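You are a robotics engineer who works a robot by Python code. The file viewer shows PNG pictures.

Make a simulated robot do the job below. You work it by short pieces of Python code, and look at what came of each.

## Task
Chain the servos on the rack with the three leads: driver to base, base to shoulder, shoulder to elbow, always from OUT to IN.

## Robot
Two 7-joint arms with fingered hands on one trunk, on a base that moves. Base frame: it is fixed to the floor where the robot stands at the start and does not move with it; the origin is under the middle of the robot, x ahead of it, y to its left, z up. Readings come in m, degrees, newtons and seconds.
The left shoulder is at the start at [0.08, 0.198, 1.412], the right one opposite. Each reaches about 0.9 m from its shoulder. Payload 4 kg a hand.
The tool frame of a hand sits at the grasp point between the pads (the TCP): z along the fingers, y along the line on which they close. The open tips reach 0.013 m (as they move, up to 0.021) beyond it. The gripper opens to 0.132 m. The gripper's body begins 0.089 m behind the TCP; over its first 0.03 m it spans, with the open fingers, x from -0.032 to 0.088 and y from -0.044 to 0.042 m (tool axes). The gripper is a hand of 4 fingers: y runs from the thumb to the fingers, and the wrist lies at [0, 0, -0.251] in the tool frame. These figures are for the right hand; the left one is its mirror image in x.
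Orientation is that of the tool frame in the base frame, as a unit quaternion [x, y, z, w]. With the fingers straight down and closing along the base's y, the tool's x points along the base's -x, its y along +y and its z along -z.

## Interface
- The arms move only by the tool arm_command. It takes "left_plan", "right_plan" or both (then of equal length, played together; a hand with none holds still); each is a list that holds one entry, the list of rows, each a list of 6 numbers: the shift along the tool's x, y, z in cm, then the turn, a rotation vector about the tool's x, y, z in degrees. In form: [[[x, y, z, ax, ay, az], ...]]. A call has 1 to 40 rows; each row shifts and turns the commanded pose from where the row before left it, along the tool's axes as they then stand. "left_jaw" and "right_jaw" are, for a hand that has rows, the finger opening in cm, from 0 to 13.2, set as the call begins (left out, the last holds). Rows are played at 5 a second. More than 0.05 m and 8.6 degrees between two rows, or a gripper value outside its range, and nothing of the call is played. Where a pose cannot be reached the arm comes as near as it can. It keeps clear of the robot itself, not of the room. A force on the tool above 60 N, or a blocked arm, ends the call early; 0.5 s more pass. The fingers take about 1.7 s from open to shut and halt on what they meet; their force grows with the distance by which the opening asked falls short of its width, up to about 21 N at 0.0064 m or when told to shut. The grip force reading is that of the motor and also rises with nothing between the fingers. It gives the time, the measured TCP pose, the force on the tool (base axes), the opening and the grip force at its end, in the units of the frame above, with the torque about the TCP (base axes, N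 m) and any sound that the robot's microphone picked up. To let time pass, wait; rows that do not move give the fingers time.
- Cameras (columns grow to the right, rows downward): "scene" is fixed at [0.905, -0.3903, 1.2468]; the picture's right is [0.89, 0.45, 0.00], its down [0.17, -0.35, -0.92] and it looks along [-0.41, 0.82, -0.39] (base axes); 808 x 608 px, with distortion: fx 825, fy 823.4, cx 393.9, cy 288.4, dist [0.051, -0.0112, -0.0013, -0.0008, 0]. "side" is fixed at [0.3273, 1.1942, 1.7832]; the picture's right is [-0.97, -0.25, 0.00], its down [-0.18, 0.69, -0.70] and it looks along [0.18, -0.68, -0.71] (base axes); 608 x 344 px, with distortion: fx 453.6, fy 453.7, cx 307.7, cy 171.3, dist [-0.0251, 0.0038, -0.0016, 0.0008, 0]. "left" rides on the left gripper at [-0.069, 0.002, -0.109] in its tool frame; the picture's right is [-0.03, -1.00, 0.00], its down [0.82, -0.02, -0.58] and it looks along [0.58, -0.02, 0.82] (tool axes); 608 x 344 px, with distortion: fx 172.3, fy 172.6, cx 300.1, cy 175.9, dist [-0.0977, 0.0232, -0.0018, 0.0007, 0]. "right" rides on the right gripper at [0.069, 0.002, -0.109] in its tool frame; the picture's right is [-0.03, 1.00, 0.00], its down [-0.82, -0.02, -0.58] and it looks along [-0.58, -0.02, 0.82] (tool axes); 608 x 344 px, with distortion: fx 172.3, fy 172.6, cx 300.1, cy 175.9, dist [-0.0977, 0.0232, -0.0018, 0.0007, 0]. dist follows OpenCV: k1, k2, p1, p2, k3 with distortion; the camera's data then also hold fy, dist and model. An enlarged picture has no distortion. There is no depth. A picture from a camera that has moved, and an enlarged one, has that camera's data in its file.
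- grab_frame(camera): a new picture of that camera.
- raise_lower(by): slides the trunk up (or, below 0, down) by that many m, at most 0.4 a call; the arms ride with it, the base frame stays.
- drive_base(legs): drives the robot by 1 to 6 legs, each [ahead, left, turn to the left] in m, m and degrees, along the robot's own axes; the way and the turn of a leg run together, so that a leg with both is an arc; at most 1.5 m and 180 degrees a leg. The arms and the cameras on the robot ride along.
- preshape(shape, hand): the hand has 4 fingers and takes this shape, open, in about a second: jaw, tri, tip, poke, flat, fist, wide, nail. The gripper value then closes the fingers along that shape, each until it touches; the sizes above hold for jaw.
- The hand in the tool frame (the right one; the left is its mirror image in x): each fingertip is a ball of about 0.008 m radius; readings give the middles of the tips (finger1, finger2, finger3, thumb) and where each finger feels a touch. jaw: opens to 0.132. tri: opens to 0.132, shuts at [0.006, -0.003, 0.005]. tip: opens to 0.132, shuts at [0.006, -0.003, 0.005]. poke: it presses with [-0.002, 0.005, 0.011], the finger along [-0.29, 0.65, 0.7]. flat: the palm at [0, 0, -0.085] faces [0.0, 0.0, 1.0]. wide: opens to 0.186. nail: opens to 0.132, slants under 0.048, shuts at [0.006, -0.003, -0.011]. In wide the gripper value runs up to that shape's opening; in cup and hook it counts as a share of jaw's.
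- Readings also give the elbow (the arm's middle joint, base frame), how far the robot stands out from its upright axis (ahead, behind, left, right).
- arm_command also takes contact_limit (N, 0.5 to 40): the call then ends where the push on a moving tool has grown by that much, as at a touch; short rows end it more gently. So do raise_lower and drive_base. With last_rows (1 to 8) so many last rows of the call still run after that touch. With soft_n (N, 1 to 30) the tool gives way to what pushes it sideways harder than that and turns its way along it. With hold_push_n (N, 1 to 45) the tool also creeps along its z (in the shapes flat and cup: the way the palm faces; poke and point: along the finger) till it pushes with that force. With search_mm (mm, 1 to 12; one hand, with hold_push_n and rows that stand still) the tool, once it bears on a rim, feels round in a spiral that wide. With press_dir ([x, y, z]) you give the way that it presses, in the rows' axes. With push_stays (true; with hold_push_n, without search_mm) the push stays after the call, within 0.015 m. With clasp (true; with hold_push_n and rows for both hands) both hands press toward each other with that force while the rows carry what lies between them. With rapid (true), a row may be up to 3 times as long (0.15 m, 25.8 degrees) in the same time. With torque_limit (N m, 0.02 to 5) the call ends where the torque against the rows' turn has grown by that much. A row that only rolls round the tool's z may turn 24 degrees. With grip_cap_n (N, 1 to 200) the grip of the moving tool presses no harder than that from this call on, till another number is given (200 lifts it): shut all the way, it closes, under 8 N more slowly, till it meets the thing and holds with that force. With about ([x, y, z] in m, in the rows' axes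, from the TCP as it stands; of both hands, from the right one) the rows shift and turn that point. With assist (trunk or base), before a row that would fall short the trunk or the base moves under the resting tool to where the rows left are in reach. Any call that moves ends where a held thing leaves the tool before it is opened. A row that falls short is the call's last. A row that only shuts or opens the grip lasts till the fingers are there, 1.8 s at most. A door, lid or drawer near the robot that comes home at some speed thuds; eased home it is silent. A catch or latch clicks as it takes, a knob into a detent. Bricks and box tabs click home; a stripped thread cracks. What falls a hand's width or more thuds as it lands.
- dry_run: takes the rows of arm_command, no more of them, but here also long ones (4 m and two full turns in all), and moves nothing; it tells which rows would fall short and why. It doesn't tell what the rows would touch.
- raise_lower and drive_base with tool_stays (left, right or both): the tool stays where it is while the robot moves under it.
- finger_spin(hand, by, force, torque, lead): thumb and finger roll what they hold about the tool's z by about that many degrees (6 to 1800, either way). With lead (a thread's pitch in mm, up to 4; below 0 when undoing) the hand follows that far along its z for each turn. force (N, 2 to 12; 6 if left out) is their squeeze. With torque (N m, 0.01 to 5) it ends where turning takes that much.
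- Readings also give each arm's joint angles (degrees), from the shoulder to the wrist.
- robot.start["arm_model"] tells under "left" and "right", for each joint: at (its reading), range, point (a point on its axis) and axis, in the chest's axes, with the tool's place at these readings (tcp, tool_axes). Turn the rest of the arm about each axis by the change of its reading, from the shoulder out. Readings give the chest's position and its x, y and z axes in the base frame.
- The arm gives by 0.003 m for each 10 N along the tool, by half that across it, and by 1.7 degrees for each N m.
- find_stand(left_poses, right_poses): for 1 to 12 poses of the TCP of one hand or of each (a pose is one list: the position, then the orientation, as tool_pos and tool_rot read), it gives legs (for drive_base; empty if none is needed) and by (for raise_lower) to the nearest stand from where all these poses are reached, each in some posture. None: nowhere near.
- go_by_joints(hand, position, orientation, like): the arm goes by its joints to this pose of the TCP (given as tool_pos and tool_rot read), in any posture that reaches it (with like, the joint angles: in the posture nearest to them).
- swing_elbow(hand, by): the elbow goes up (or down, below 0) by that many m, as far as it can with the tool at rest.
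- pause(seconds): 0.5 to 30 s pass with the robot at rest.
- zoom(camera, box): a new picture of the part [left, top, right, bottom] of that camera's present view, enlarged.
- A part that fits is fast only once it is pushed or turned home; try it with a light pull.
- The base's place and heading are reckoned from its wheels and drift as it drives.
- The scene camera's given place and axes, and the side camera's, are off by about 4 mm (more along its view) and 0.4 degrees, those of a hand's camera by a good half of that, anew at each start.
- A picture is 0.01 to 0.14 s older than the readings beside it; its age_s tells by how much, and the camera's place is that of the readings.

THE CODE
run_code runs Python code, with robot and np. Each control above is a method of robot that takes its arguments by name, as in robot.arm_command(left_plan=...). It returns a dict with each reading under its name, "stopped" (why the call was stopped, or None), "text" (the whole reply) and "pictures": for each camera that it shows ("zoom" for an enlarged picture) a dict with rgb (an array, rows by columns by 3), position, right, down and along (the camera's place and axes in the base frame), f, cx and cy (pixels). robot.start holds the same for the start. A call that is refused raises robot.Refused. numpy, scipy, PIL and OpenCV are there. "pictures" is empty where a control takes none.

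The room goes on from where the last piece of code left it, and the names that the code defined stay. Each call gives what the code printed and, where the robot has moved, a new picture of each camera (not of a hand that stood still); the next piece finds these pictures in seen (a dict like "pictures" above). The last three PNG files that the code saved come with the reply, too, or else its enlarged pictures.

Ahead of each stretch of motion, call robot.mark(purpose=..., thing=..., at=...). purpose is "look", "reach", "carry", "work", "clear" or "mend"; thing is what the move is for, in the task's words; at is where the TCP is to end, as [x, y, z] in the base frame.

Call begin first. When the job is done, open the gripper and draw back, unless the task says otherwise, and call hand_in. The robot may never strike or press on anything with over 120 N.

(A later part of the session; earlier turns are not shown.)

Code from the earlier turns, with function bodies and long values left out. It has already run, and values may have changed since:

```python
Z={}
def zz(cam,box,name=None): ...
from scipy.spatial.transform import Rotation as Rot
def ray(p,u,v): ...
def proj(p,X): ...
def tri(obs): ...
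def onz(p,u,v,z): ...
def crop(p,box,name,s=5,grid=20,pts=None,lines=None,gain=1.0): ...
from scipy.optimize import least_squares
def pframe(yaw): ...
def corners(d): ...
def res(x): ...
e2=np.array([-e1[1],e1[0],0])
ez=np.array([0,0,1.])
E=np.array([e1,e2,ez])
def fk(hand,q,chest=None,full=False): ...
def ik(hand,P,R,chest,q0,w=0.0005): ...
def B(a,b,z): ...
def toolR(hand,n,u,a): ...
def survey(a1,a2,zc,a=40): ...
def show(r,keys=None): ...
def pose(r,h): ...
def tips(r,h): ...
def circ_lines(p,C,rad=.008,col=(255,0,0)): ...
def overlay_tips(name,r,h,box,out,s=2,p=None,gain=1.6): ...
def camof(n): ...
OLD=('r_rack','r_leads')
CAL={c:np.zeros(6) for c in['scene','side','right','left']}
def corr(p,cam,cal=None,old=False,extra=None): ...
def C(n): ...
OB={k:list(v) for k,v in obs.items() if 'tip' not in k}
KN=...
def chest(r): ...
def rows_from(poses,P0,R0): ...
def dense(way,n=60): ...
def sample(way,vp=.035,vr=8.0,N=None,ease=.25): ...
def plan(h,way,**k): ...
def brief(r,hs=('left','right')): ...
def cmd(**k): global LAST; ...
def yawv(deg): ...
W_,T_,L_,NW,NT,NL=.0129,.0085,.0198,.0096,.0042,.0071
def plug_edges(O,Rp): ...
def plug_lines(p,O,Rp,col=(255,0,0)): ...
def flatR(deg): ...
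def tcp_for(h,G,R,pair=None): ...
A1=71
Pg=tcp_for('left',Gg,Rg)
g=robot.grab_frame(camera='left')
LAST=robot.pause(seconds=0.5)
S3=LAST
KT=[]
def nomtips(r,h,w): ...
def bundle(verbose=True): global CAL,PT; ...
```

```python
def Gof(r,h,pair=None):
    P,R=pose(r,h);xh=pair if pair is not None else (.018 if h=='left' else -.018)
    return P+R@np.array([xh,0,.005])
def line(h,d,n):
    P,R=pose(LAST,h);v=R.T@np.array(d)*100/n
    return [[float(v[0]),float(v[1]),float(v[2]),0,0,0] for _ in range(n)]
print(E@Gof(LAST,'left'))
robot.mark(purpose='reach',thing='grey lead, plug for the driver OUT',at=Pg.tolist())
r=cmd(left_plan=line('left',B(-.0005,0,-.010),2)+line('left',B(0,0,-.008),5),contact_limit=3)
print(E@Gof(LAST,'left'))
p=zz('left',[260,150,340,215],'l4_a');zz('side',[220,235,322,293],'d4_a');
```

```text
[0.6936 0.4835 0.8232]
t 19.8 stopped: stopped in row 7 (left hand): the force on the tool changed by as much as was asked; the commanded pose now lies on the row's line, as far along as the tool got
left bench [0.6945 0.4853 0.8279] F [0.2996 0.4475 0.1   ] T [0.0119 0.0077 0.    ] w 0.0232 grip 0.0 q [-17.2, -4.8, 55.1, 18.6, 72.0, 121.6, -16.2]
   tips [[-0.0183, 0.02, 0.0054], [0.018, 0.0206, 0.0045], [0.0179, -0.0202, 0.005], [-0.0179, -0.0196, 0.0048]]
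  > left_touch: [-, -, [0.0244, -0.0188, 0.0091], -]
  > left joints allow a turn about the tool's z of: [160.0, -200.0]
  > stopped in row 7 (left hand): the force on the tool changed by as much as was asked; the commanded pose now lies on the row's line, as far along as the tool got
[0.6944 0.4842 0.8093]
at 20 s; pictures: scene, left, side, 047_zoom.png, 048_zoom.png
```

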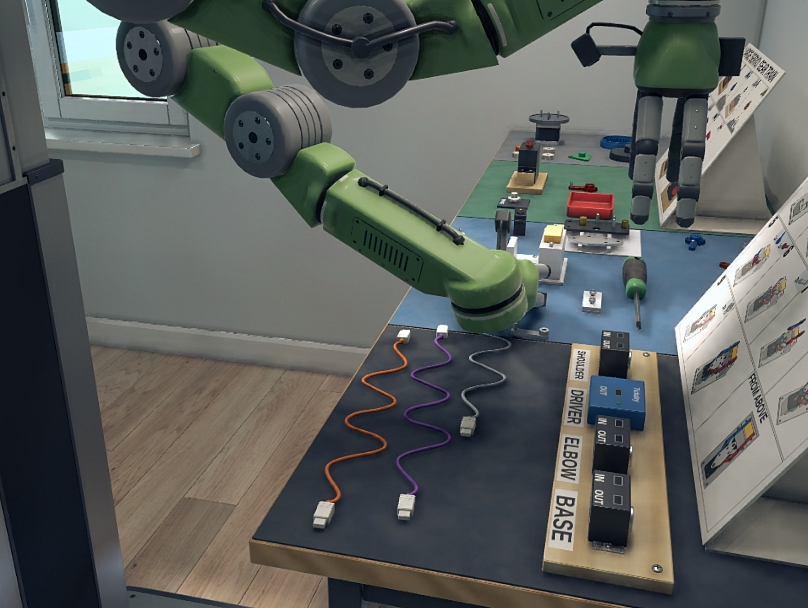

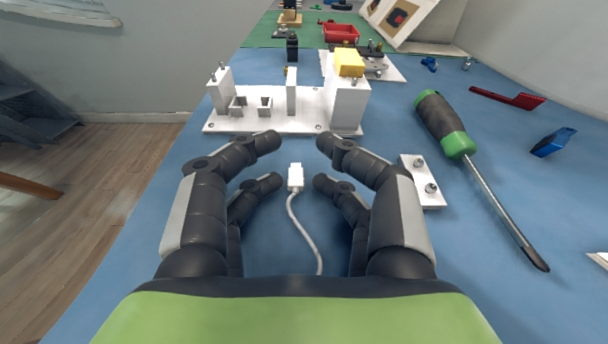

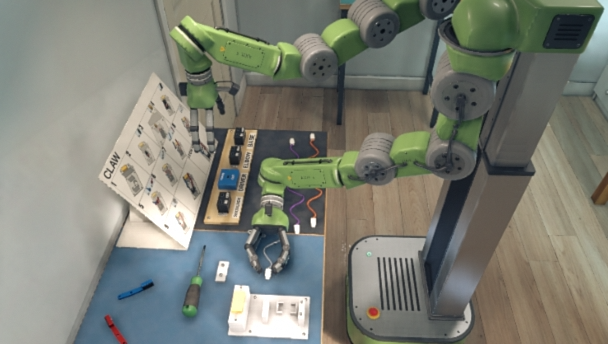

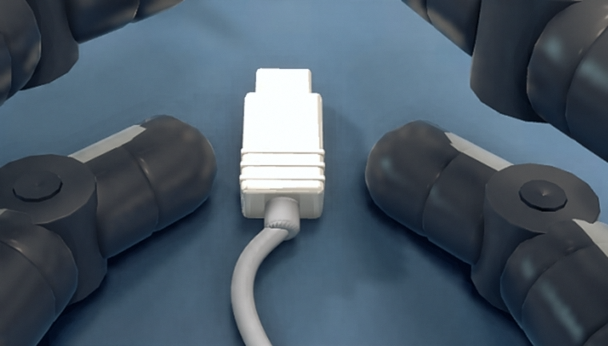

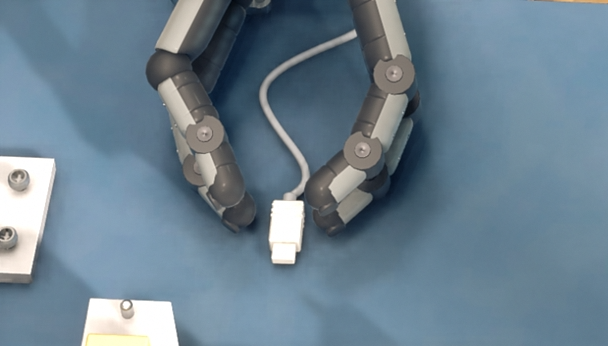

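```python
robot.mark(purpose='reach',thing='grey lead, plug for the driver OUT',at=Pg.tolist())
r=cmd(left_plan=line('left',B(-.0012,0,-.0006),1)+[[0]*6]*4,left_jaw=0.5)
print(E@Gof(LAST,'left'));S5=LAST
p=zz('left',[260,150,340,215],'l5_a');zz('side',[220,235,322,293],'d5_a');
```

```text
t 21.3 stopped: None
left bench [0.6917 0.4844 0.8268] F [0.593  0.3851 2.2   ] T [ 0.0747  0.0148 -0.02  ] w 0.0079 grip 11.3 q [-17.3, -5.2, 55.4, 18.7, 71.9, 121.7, -16.1]
   tips [[-0.0185, 0.0046, 0.0014], [0.0171, 0.012, 0.0056], [0.0185, -0.0119, 0.0039], [-0.0184, -0.0072, 0.003]]
  > left_mean force: [-0.26, -0.08, 2.52]
  > left_touch: [-, [0.0191, 0.0069, 0.006], [0.0187, -0.0072, 0.0052], -]
  > right_mean force: [0.03, 0.03, -0.1]
  > left joints allow a turn about the tool's z of: [160.0, -200.0]
[0.6917 0.4833 0.8082]
at 21 s; pictures: scene, left, side, 051_zoom.png, 052_zoom.png
```

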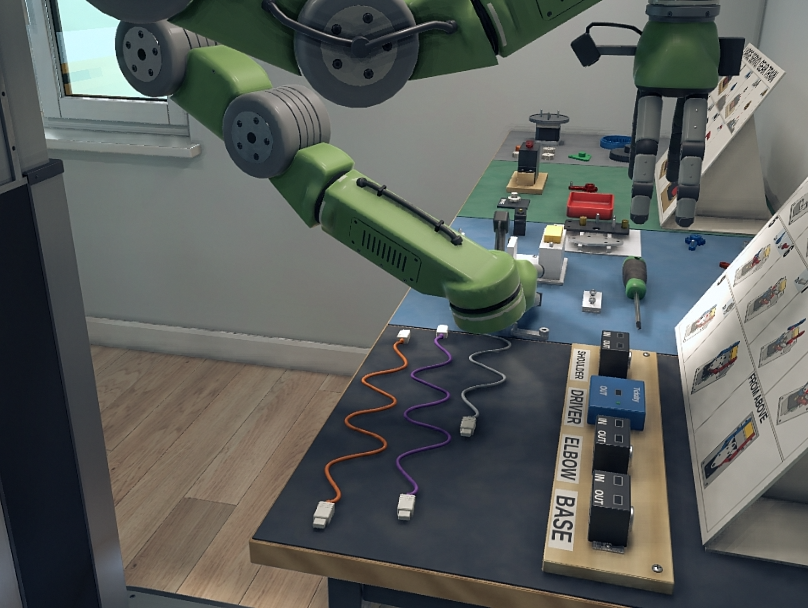

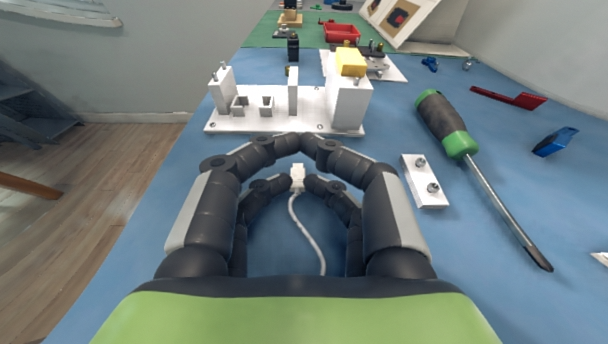

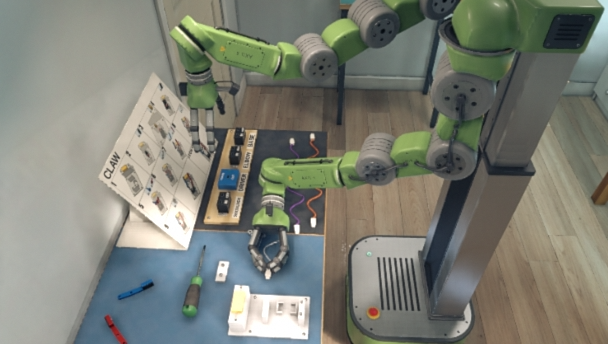

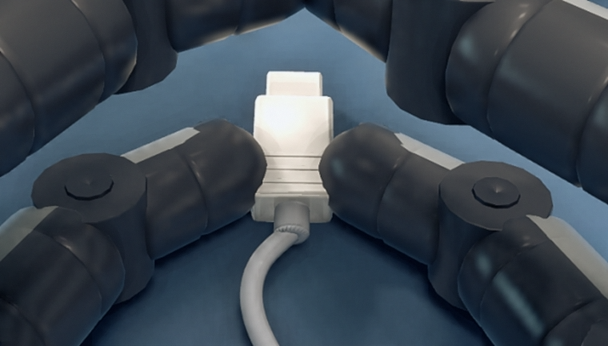

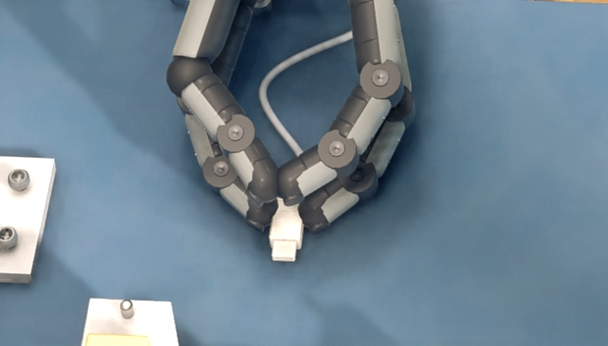

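```python
P,R=pose(LAST,'left')
robot.mark(purpose='carry',thing='grey lead, plug for the driver OUT',at=(P+B(0,-.01,.05)).tolist())
r=cmd(left_plan=line('left',B(0,0,.006),1)+line('left',B(0,-.002,.012),1)+line('left',B(0,-.008,.032),2))
S6=LAST
p=zz('left',[260,150,340,215],'l6_a');zz('side',[220,215,322,293],'d6_a');
```

```text
t 22.6 stopped: None
left bench [0.6923 0.4765 0.8768] F [-0.4328 -0.1125 -0.4   ] T [-0.0433 -0.0112  0.01  ] w 0.0087 grip 11.6 q [-18.5, -12.0, 67.2, 20.6, 67.8, 127.6, -25.8]
   tips [[-0.0186, 0.0038, 0.002], [0.0171, 0.012, 0.0056], [0.0185, -0.0119, 0.0039], [-0.0184, -0.0072, 0.003]]
  > left_touch: [-, [0.0181, 0.0067, 0.0045], [0.0179, -0.0067, 0.0045], -]
  > left joints allow a turn about the tool's z of: [150.0, -220.0]
at 23 s; pictures: scene, left, side, 055_zoom.png, 056_zoom.png
```

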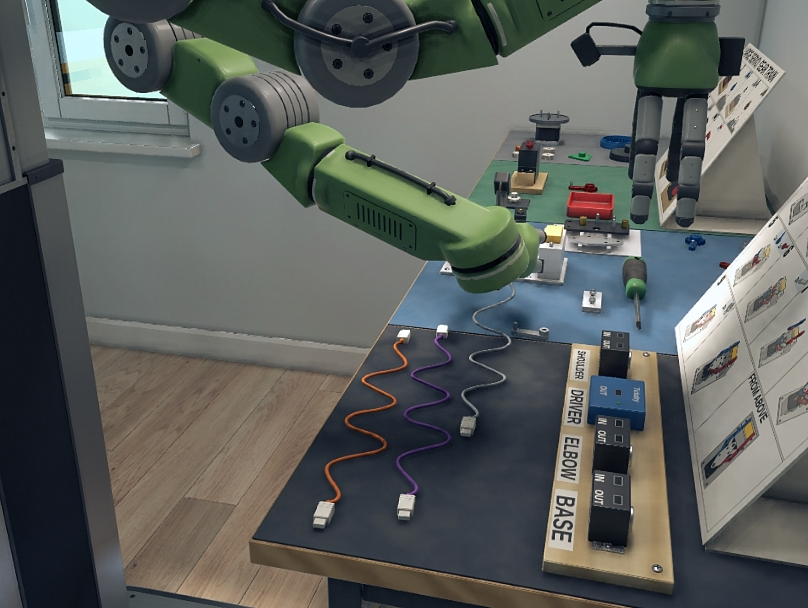

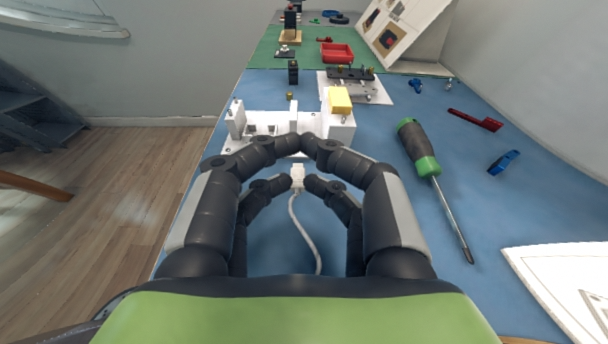

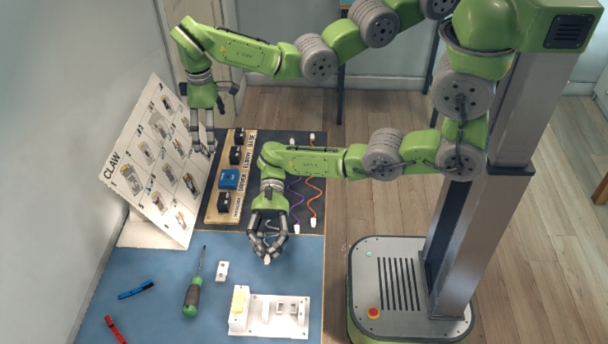

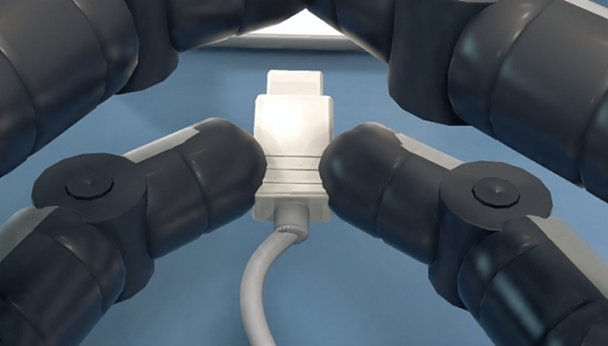

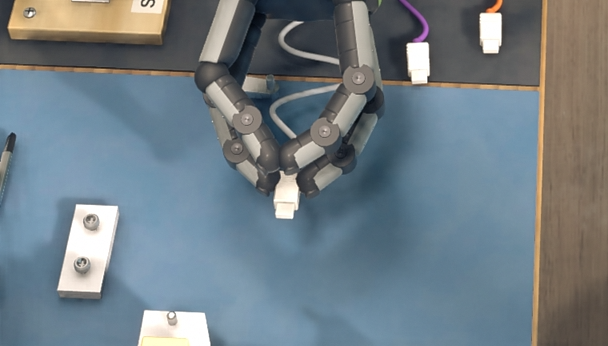

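```python
def slerp(R0,R1,s): return Rot.from_rotvec(Rot.from_matrix(R1@R0.T).as_rotvec()*s).as_matrix()@R0
d_=PT['sh_in']-PT['ba_out'];RACK=np.degrees(np.arctan2(*(E@d_)[[1,0]]));print('rack yaw',RACK)
wr=yawv(RACK);ur=-np.cross(wr,ez);print(E@wr,E@ur)
Ri=toolR('left',-ez,ur,A1)
Gh=PT['drv']+.0035*ur+(.015+.007+.018)*ez
P0,R0=pose(LAST,'left');G0=Gof(LAST,'left')
gw=[(B(.700,.41,.915),.25),(B(.735,.30,.945),.6),(B(.805,.21,.925),.95),(Gh+.012*ez,1),(Gh,1)]
wayL=[(tcp_for('left',g,slerp(R0,Ri,s_)),slerp(R0,Ri,s_)) for g,s_ in gw]
Rw=toolR('right',-e2,ez,15);Pw=B(.66,-.05,.96)
Pr,Rr=pose(LAST,'right')
wayR=[(B(.75,.03,1.03),slerp(Rr,Rw,.55)),(Pw,Rw)]
rowsL=plan('left',wayL,N=22);rowsR=plan('right',wayR,N=15)+[[0]*6]*7
for rw in(rowsL,rowsR):
    a=np.array(rw);print(np.linalg.norm(a[:,:3],axis=1).max(),np.linalg.norm(a[:,3:],axis=1).max())
print(robot.dry_run(left_plan=[rowsL],right_plan=[rowsR])['text'])
```

```text
rack yaw 89.74562412200677
[0.0044 1.     0.    ] [-1.      0.0044  0.    ]
2.7947539029744575 6.410688941471001
3.0844456195316194 7.050350514106443
left hand would fall short: row 9 (row 9: the arm would meet the other arm; short by 0.01 m and 4.0 degrees; another posture of the arm reaches the last pose; with assist the robot looks for a place from which the rows are in reach)
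right hand would fall short: row 1, 2, 3, 4, 5, 6, 7, 8, 9, 10, 11, 12 (row 1: joint 3, 6 at its end (1 is at the shoulder); short by 0.008 m and 1.0 degrees; another posture of the arm reaches the last pose; with assist the robot looks for a place from which the rows are in reach)
left fingertips at the last pose, as now bent (base frame): [[0.747, 0.347, 0.865], [0.782, 0.347, 0.874], [0.777, 0.37, 0.875], [0.745, 0.358, 0.864]]
right fingertips at the last pose, as now bent (base frame): [[0.586, 0.053, 0.96], [0.579, 0.087, 0.951], [0.723, 0.118, 0.951], [0.731, 0.084, 0.96]]
at 23 s; pictures: scene, side
```

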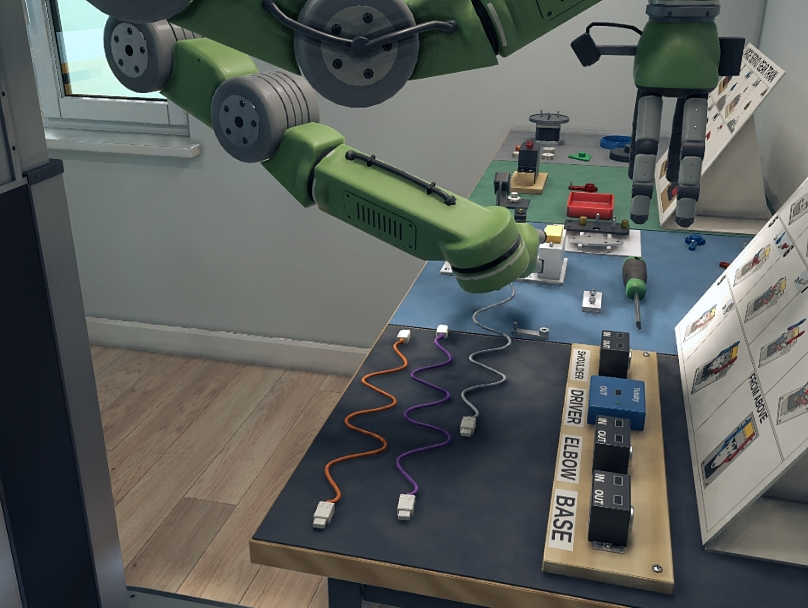

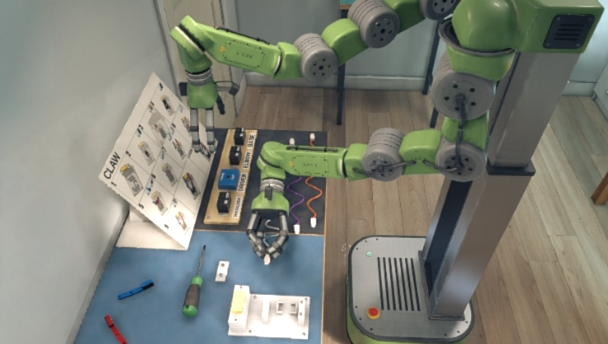

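```python
def jway(h,q1,n=8,r=None,end=None):
    r=r or LAST;q0=np.array(r[h+'_joint angles']);P0,R0=pose(r,h);ch=chest(r)
    p0,r0=fk(h,q0,ch);dP=P0-p0;dR=Rot.from_matrix(R0@r0.T).as_rotvec();out=[]
    for s_ in np.linspace(0,1,n+1)[1:]:
        p,rr=fk(h,q0+(q1-q0)*s_,ch);out.append((p+dP*(1-s_),Rot.from_rotvec(dR*(1-s_)).as_matrix()@rr))
    if end is not None: out[-1]=end
    return out
def chk(*rws):
    for rw in rws:
        a=np.array(rw);print(len(a),'rows; max',np.linalg.norm(a[:,:3],axis=1).max().round(2),np.linalg.norm(a[:,3:],axis=1).max().round(2))
Rw=Rot.from_rotvec(e2*np.radians(-20)).as_matrix()@toolR('right',-e2,ez,12);Pw=B(.70,-.10,.95)
qw,e=ik('right',Pw,Rw,chest(LAST),np.array([0,10,30,60,100,130,-30.]));print(qw,e)
wayR=jway('right',qw,end=(Pw,Rw))
for p_,_ in wayR:print(E@p_)
rowsR=plan('right',wayR,N=15)+[[0]*6]*10
rowsL=[[0]*6]*3+plan('left',wayL,N=22)
chk(rowsL,rowsR)
print(robot.dry_run(left_plan=[rowsL],right_plan=[rowsR])['text'])
```

```text
[  3.4571 -14.8816  41.1397 106.2165 110.2959 145.1869 -65.2399] 1.1955072880630356e-06
[0.8608 0.1752 1.0103]
[0.8579 0.1306 0.9844]
[0.8467 0.0859 0.9631]
[0.8279 0.0425 0.9473]
[0.8026 0.0014 0.9378]
[ 0.7718 -0.0365  0.9349]
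[ 0.7372 -0.0704  0.9389]
[ 0.7  -0.1   0.95]
25 rows; max 2.79 6.41
25 rows; max 3.07 7.01
every row is in reach
left fingertips at the last pose, as now bent (base frame): [[0.747, 0.347, 0.865], [0.782, 0.347, 0.874], [0.777, 0.37, 0.875], [0.745, 0.358, 0.864]]
right fingertips at the last pose, as now bent (base frame): [[0.64, 0.013, 0.924], [0.635, 0.048, 0.917], [0.771, 0.077, 0.968], [0.776, 0.042, 0.975]]
at 23 s; pictures: scene, side
```

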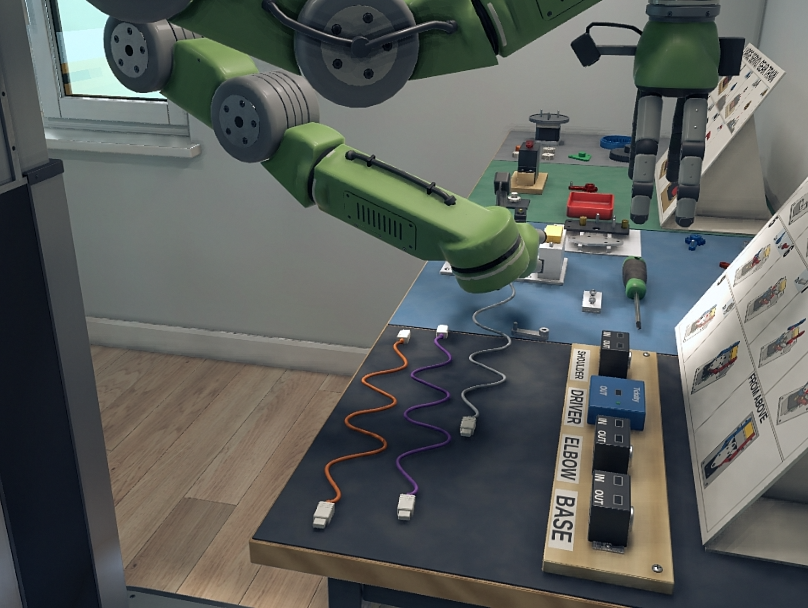

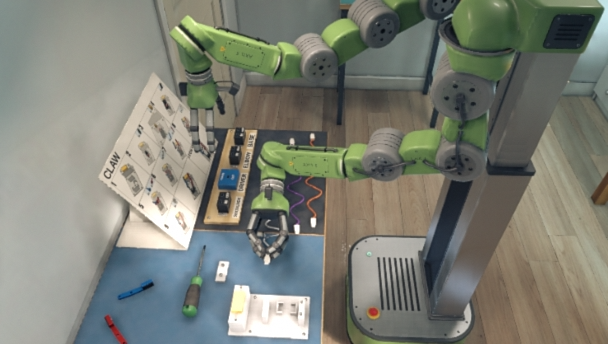

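```python
LAST=robot.preshape(shape='jaw',hand='right')
robot.mark(purpose='carry',thing='grey lead, plug for the driver OUT',at=wayL[-1][0].tolist())
r=cmd(left_plan=rowsL,right_plan=rowsR,right_jaw=2.4);S7=LAST
p=zz('left',[250,125,350,200],'l7_a');zz('scene',[555,325,690,426],'s7_a');
```

```text
t 29.4 stopped: None
left bench [0.8167 0.1884 0.873 ] F [-1.0405 -0.0855  0.1   ] T [-0.0077  0.0119  0.    ] w 0.0048 grip 0.0 q [-22.7, 8.0, 37.9, 63.2, 136.2, 111.8, 74.4]
   tips [[-0.0182, 0.0121, 0.0056], [0.0184, 0.0123, 0.0059], [0.0185, -0.0114, 0.0057], [-0.0174, -0.0104, 0.006]]
right bench [ 0.6974 -0.101   0.9524] F [-0.4536 -0.2103  0.7   ] T [-0.0139 -0.0175  0.    ] w 0.024 grip 0.1 q [3.9, 14.0, -11.6, 137.5, 92.2, 165.2, -84.5]
   tips [[0.0183, 0.02, 0.0049], [-0.0177, 0.0198, 0.0049], [-0.0185, -0.0202, 0.0049], [0.0179, -0.0206, 0.0052]]
  > left_touch: [-, [0.0174, 0.0069, 0.0057], [0.0182, -0.0058, 0.006], -]
  > left joints allow a turn about the tool's z of: [250.0, -100.0]
  > right joints allow a turn about the tool's z of: [250.0, -130.0]
at 29 s; pictures: scene, right, left, side, 064_zoom.png, 065_zoom.png
```

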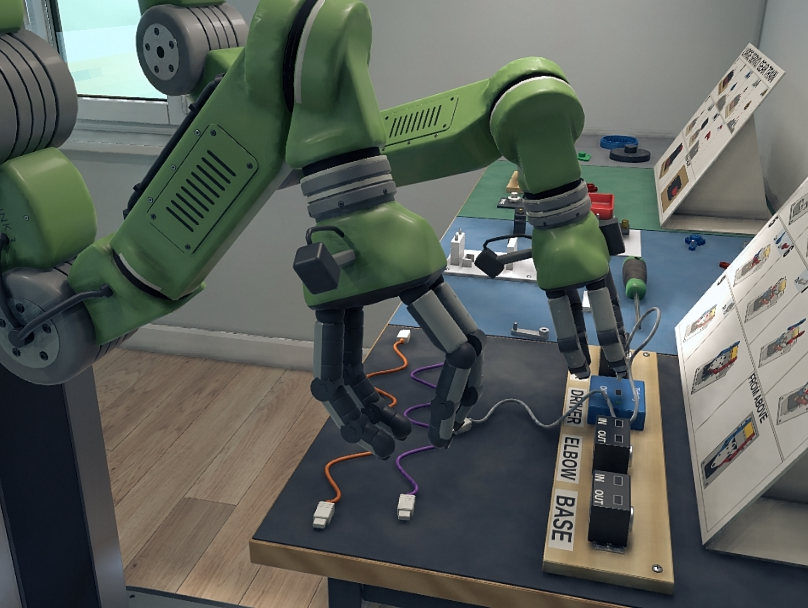

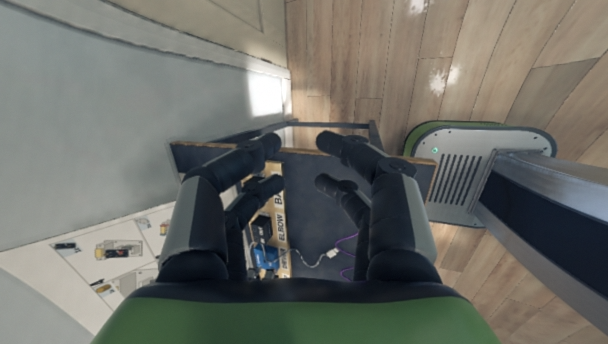

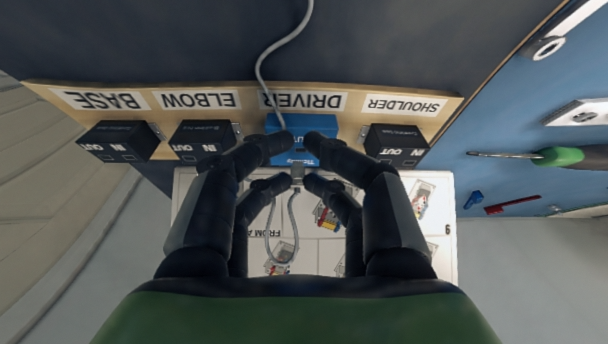

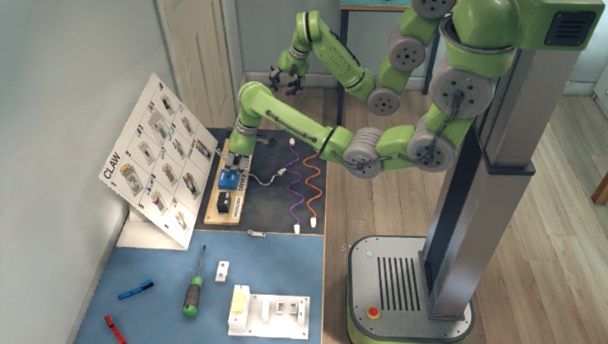

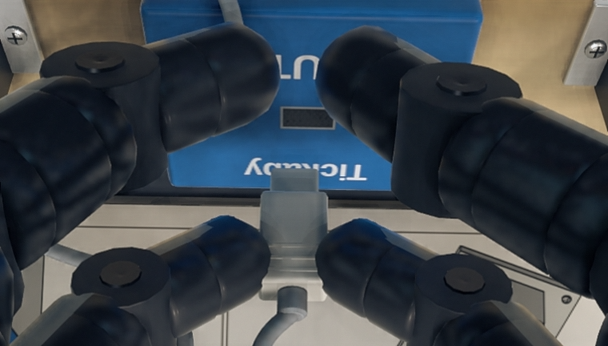

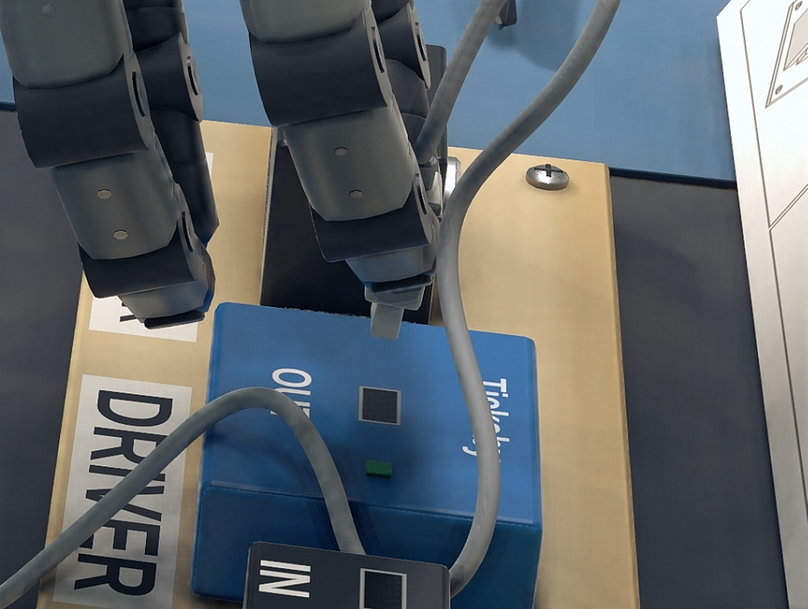

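```python
LAST=robot.pause(seconds=0.5);brief(LAST,['left']);S7=LAST
zz('left',[270,140,330,197],'l7_a');zz('scene',[555,325,690,426],'s7_a');
crop('s7_a',[330,130,490,440],'a.png',3,gain=1.6);crop('l7_a',[200,20,420,330],'b.png',3,gain=1.8)
zz('side',[195,140,297,197],'d7_a');crop('d7_a',[130,40,330,300],'c.png',3,gain=1.4);
```

```text
t 29.9 stopped: None
left bench [0.8168 0.1885 0.873 ] F [-0.2103  0.4536  1.2   ] T [ 0.0252 -0.0258 -0.02  ] w 0.0048 grip 0.2 q [-22.7, 8.1, 37.9, 63.2, 136.2, 111.8, 74.4]
   tips [[-0.0182, 0.0121, 0.0056], [0.0184, 0.0123, 0.0059], [0.0185, -0.0114, 0.0057], [-0.0174, -0.0104, 0.006]]
  > left_mean force: [0.05, -0.09, -0.2]
  > left_touch: [-, [0.018, 0.0066, 0.0067], [0.0185, -0.0062, 0.0062], -]
  > right_mean force: [-0.01, 0.32, 0.19]
at 30 s; pictures: scene, side, a.png, b.png, c.png
```

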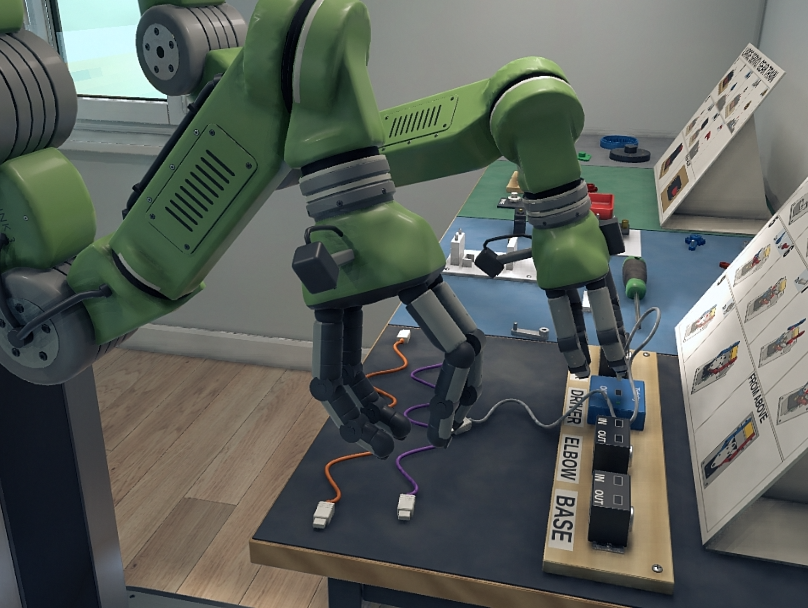

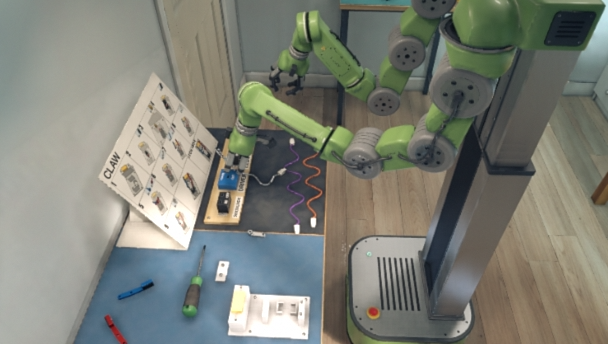

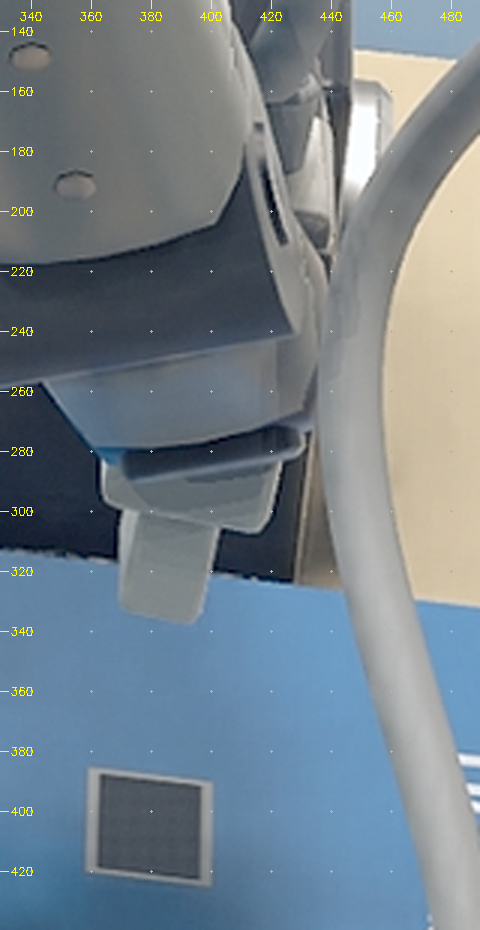

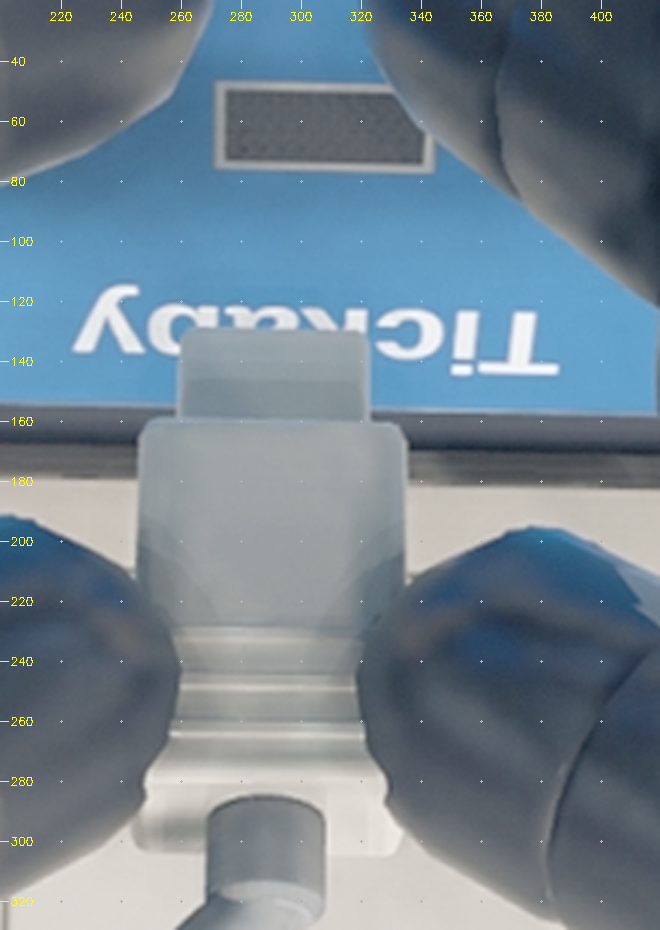

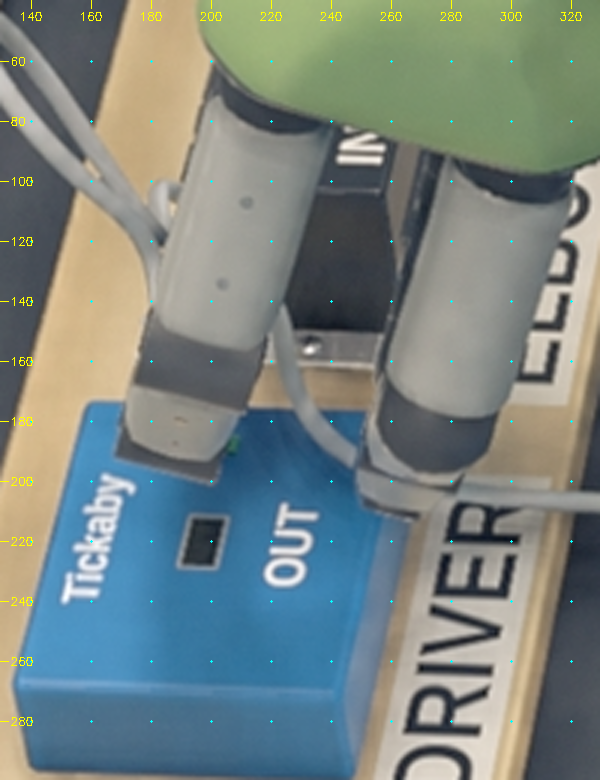

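```python
def pc(code):
    """corner name: part (t nose tip, b nose base, f body front, r body rear) + sign of w + sign of u"""
    part,sw,su=code[0],{'+':1,'-':-1,'0':0}[code[1]],{'+':1,'-':-1,'0':0}[code[2]]
    x,w,t={'t':(NL,NW,NT),'b':(0,NW,NT),'f':(0,W_,T_),'r':(-L_,W_,T_)}[part]
    return np.array([x,sw*w/2,su*t/2])
def shifted(n,sock=None,uv=None):
    """camera of picture n, turned a hair so that the socket falls on uv"""
    p=C(n)
    if sock is not None:
        q=proj(p,PT[sock])[0];p=dict(p);p['cx']=p['cx']+uv[0]-q[0];p['cy']=p['cy']+uv[1]-q[1];print(n,'socket residual px',np.round(np.array(uv)-q,1))
    return p
def fitplug(views,O0,R0,sig=(.004,.3)):
    def un(x): return O0+x[:3],Rot.from_rotvec(x[3:]).as_matrix()@R0
    def f(x):
        O,R=un(x);r=[]
        for p,pts in views:
            for c,u,v in pts:
                q=proj(p,O+R@pc(c))[0]
                if u is not None:r.append(q[0]-u)
                if v is not None:r.append(q[1]-v)
        return np.r_[r,x[:3]/sig[0],x[3:]/sig[1]]
    s=least_squares(f,np.zeros(6),x_scale=[1e-3]*3+[.05]*3);O,R=un(s.x)
    print('res',np.round(s.fun[:-6],1));return O,R
def report(O,R,sock,Rt):
    tip=O+R[:,0]*NL
    print('tip - socket (mm, bench)',E@(tip-PT[sock])*1000,' rot to target (deg, bench)',E@np.degrees(Rot.from_matrix(Rt@R.T).as_rotvec()))
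RT=np.stack([-ez,np.cross(ur,-ez),ur],1)
pL=shifted('l7_a','drv',(307.8,62));pS=shifted('s7_a','drv',(379.7,405))
O,Rp=fitplug([(pL,[('t++',259,129),('t-+',323,130),('f++',245.5,159.5),('f-+',335.5,161),('r0+',None,281),('r+-',244,304),('r--',334,305)]),
              (pS,[('t++',371,334),('t+-',397,338),('f++',366,299),('f+-',419,308)])],PT['drv']+.025*ez,RT)
report(O,Rp,'drv',RT)
crop(pS,[330,130,490,440],'a.png',3,gain=1.6,lines=plug_lines(pS,O,Rp));crop(pL,[200,20,420,330],'b.png',3,gain=1.8,lines=plug_lines(pL,O,Rp));
print('G in plug frame',Rp.T@(Gof(LAST,'left')-O)*1000)
```

```text
l7_a socket residual px [1.5 1.7]
s7_a socket residual px [-0.5  0.5]
res [ 0.1 -0.8  0.3 -1.   0.5 -1.2 -0.1 -1.7 -1.9 -0.8  3.9  0.8  3.8  0.4  0.6  0.6  1.  -0.7  0.2 -0.4  0.1]
tip - socket (mm, bench) [-0.9282 -2.5648 16.7132]  rot to target (deg, bench) [-0.0981 -3.6146 -0.6597]
G in plug frame [-14.2387  -1.2338   4.6884]
at 30 s; pictures: a.png, b.png
```

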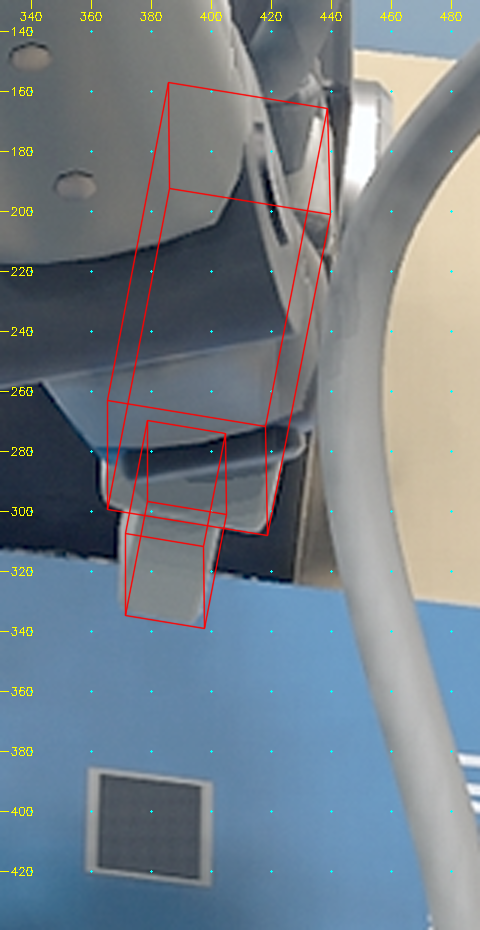

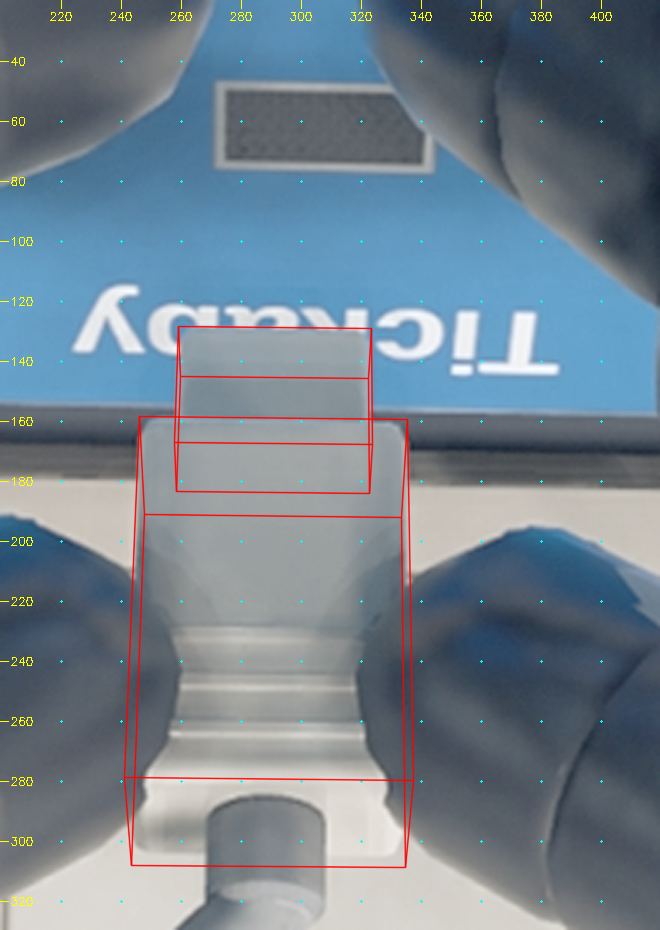

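```python
def rel(h,d,rot=(0,0,0),X=None,n=3):
    """shift d (base) and turn rot (deg, base axes) about the point X, in n rows"""
    P,R=pose(LAST,h);X=P if X is None else X;out=[]
    for s_ in np.linspace(0,1,n+1)[1:]:
        Q=Rot.from_rotvec(np.radians(rot)*s_).as_matrix();out.append((X+Q@(P-X)+np.array(d)*s_,Q@R))
    return rows_from(out,P,R)
def inhand(h,O,Rp):
    P,R=pose(LAST,h);return R.T@(O-P),R.T@Rp
def fromhand(h,ih):
    P,R=pose(LAST,h);return P+R@ih[0],R@ih[1]
IH=inhand('left',O,Rp);tip=O+Rp[:,0]*NL
d=PT['drv']+.003*ez-tip
robot.mark(purpose='carry',thing='grey lead, plug into the driver OUT',at=(pose(LAST,'left')[0]+d).tolist())
r=cmd(left_plan=rel('left',d,B(0,-1.8,-.5),tip,4)+[[0]*6],left_jaw=0);S8=LAST
O,Rp=fromhand('left',IH);report(O,Rp,'drv',RT)
zz('left',[270,140,330,197],'l8_a');zz('scene',[555,325,690,426],'s8_a');
crop(C('s8_a'),[320,260,460,450],'a.png',4,gain=1.6,lines=plug_lines(C('s8_a'),O,Rp));crop(C('l8_a'),[210,70,390,320],'b.png',3,gain=1.8,lines=plug_lines(C('l8_a'),O,Rp));
```

```text
t 31.3 stopped: None
left bench [0.8201 0.1902 0.8584] F [0.2372 0.154  0.2   ] T [-0.0133  0.0335  0.01  ] w 0.0006 grip 20.8 q [-22.5, 6.7, 36.1, 64.8, 138.4, 106.9, 76.5]
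   tips [[-0.0177, 0.0044, 0.0045], [0.0186, 0.0111, 0.005], [0.0176, -0.0105, 0.0051], [-0.0184, -0.0048, 0.0044]]
  > left_touch: [-, [0.0184, 0.0076, 0.0053], [0.0182, -0.0064, 0.0047], -]
  > left joints allow a turn about the tool's z of: [260.0, -100.0]
tip - socket (mm, bench) [ 2.917  -1.2139  2.8292]  rot to target (deg, bench) [ 0.2406 -1.798  -0.1484]
at 31 s; pictures: scene, left, side, a.png, b.png
```

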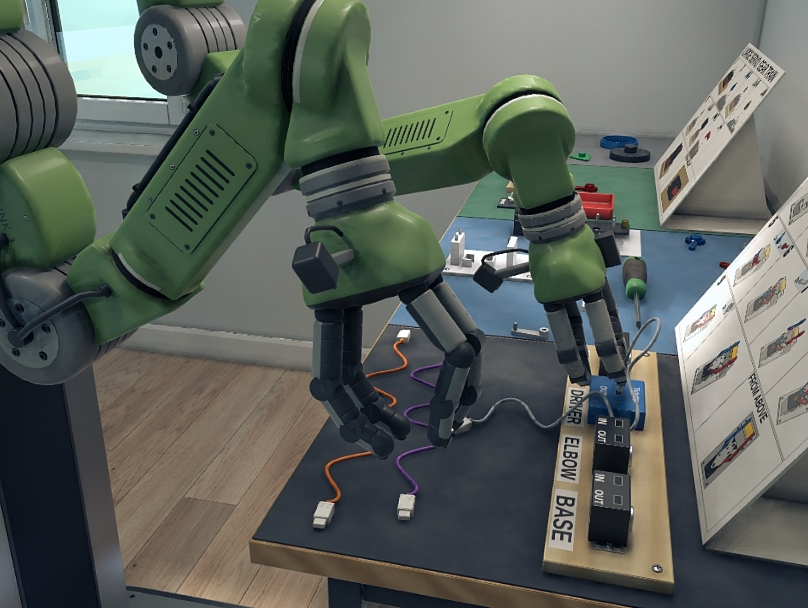

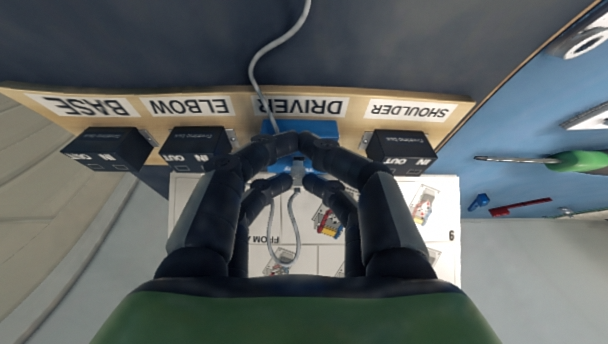

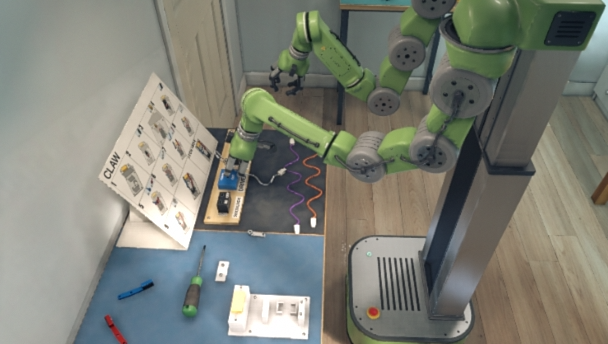

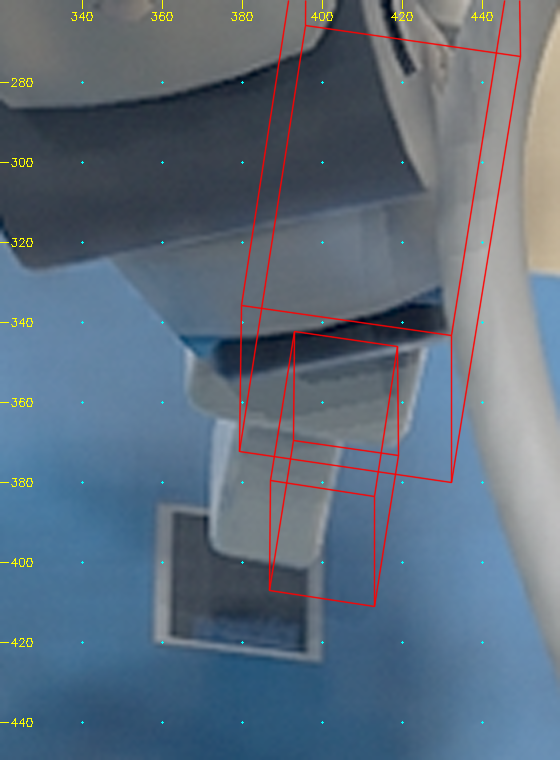

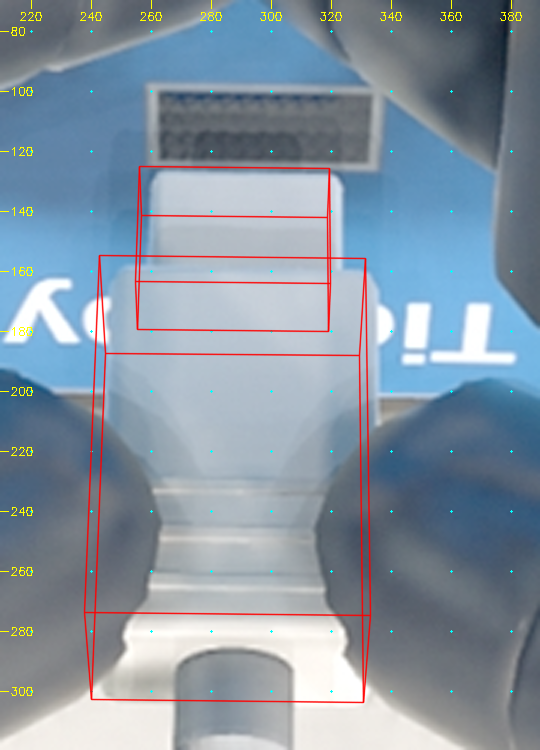

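```python
def shifted(n,sock=None,uv=None):
    """camera of picture n, moved across its view so that the socket falls on uv"""
    p=dict(C(n))
    if sock is not None:
        o,d=ray(p,*uv);v=PT[sock]-o;s=v-d*(v@d);p['position']=o+s;print(n,'camera shift mm',np.round(E@s*1000,1))
    return p
pL=shifted('l8_a','drv',(297.7,112));pS=shifted('s8_a','drv',(379.4,405))
O,Rp=fitplug([(pL,[('t++',259.5,126),('t-+',324,127),('f++',246,157.5),('f-+',336,159),('r0+',None,281)]),
              (pS,[('t++',373,397.5),('t+-',399,401.5),('f++',367.5,363),('f+-',421,371)])],O,Rp,sig=(.004,.03))
report(O,Rp,'drv',RT)
crop(pS,[320,260,460,450],'a.png',4,gain=1.6,lines=plug_lines(pS,O,Rp));
```

```text
l8_a camera shift mm [-0.5 -0.3 -0.6]
s8_a camera shift mm [0.1 0.  0.1]
res [ 0.2  1.2  0.3  0.3  0.1  1.   0.1 -0.4  0.2  0.2  0.6  0.2  0.6 -0.8  0.4 -1.4  0.5]
tip - socket (mm, bench) [ 0.6087 -0.7653  4.0833]  rot to target (deg, bench) [ 0.0196 -2.83   -1.4352]
at 31 s; pictures: a.png
```

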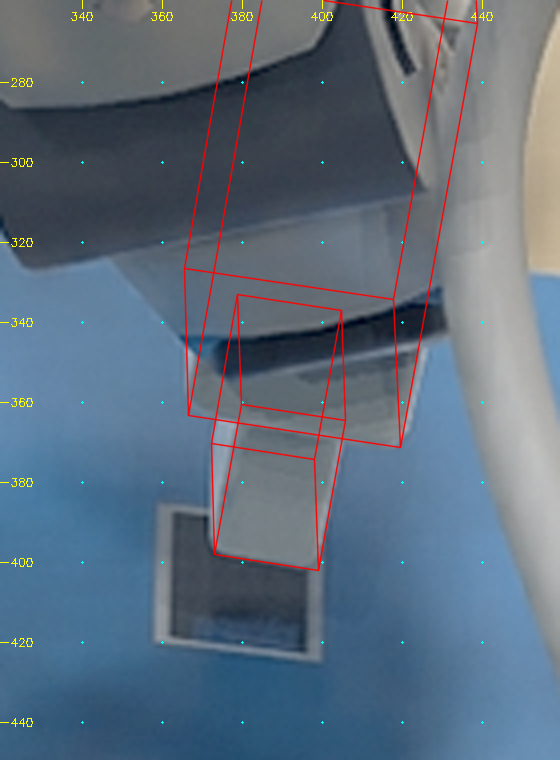

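```python
tip=O+Rp[:,0]*NL
robot.mark(purpose='work',thing='grey lead, press the plug into the driver OUT',at=(pose(LAST,'left')[0]+B(-.0006,.0008,-.011)).tolist())
rows=rel('left',B(-.0006,.0008,-.001),B(0,0,-.8),tip,1)+line('left',B(0,0,-.007),6)
r=cmd(left_plan=rows,contact_limit=5);S9=LAST
def look(tag,sbox,scrop,hand='left',hbox=[270,140,330,197],hcrop=[210,70,390,320]):
    h=hand[0]
    zz(hand,hbox,f'{h}{tag}_a');zz('scene',sbox,f's{tag}_a')
    a=crop(f's{tag}_a',scrop,'a.png',4,gain=1.6);b=crop(f'{h}{tag}_a',hcrop,'b.png',3,gain=1.8)
look('9',[555,325,690,426],[320,280,460,450])
```

```text
t 33.4 stopped: stopped in row 7 (left hand): the force on the tool changed by as much as was asked; the commanded pose now lies on the row's line, as far along as the tool got
left bench [0.8195 0.1929 0.8544] F [ 0.2665 -0.6701  0.3   ] T [-0.0062 -0.0293 -0.01  ] w 0.0007 grip 20.8 q [-22.2, 6.2, 35.6, 65.3, 139.2, 105.8, 76.3]
   tips [[-0.0177, 0.0044, 0.0045], [0.0186, 0.0111, 0.005], [0.0176, -0.0105, 0.0051], [-0.0184, -0.0048, 0.0044]]
  > left_touch: [-, [0.018, 0.0071, 0.0053], [0.0178, -0.0052, 0.0048], -]
  > left joints allow a turn about the tool's z of: [250.0, -100.0]
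  > stopped in row 7 (left hand): the force on the tool changed by as much as was asked; the commanded pose now lies on the row's line, as far along as the tool got
at 33 s; pictures: scene, left, side, a.png, b.png
```

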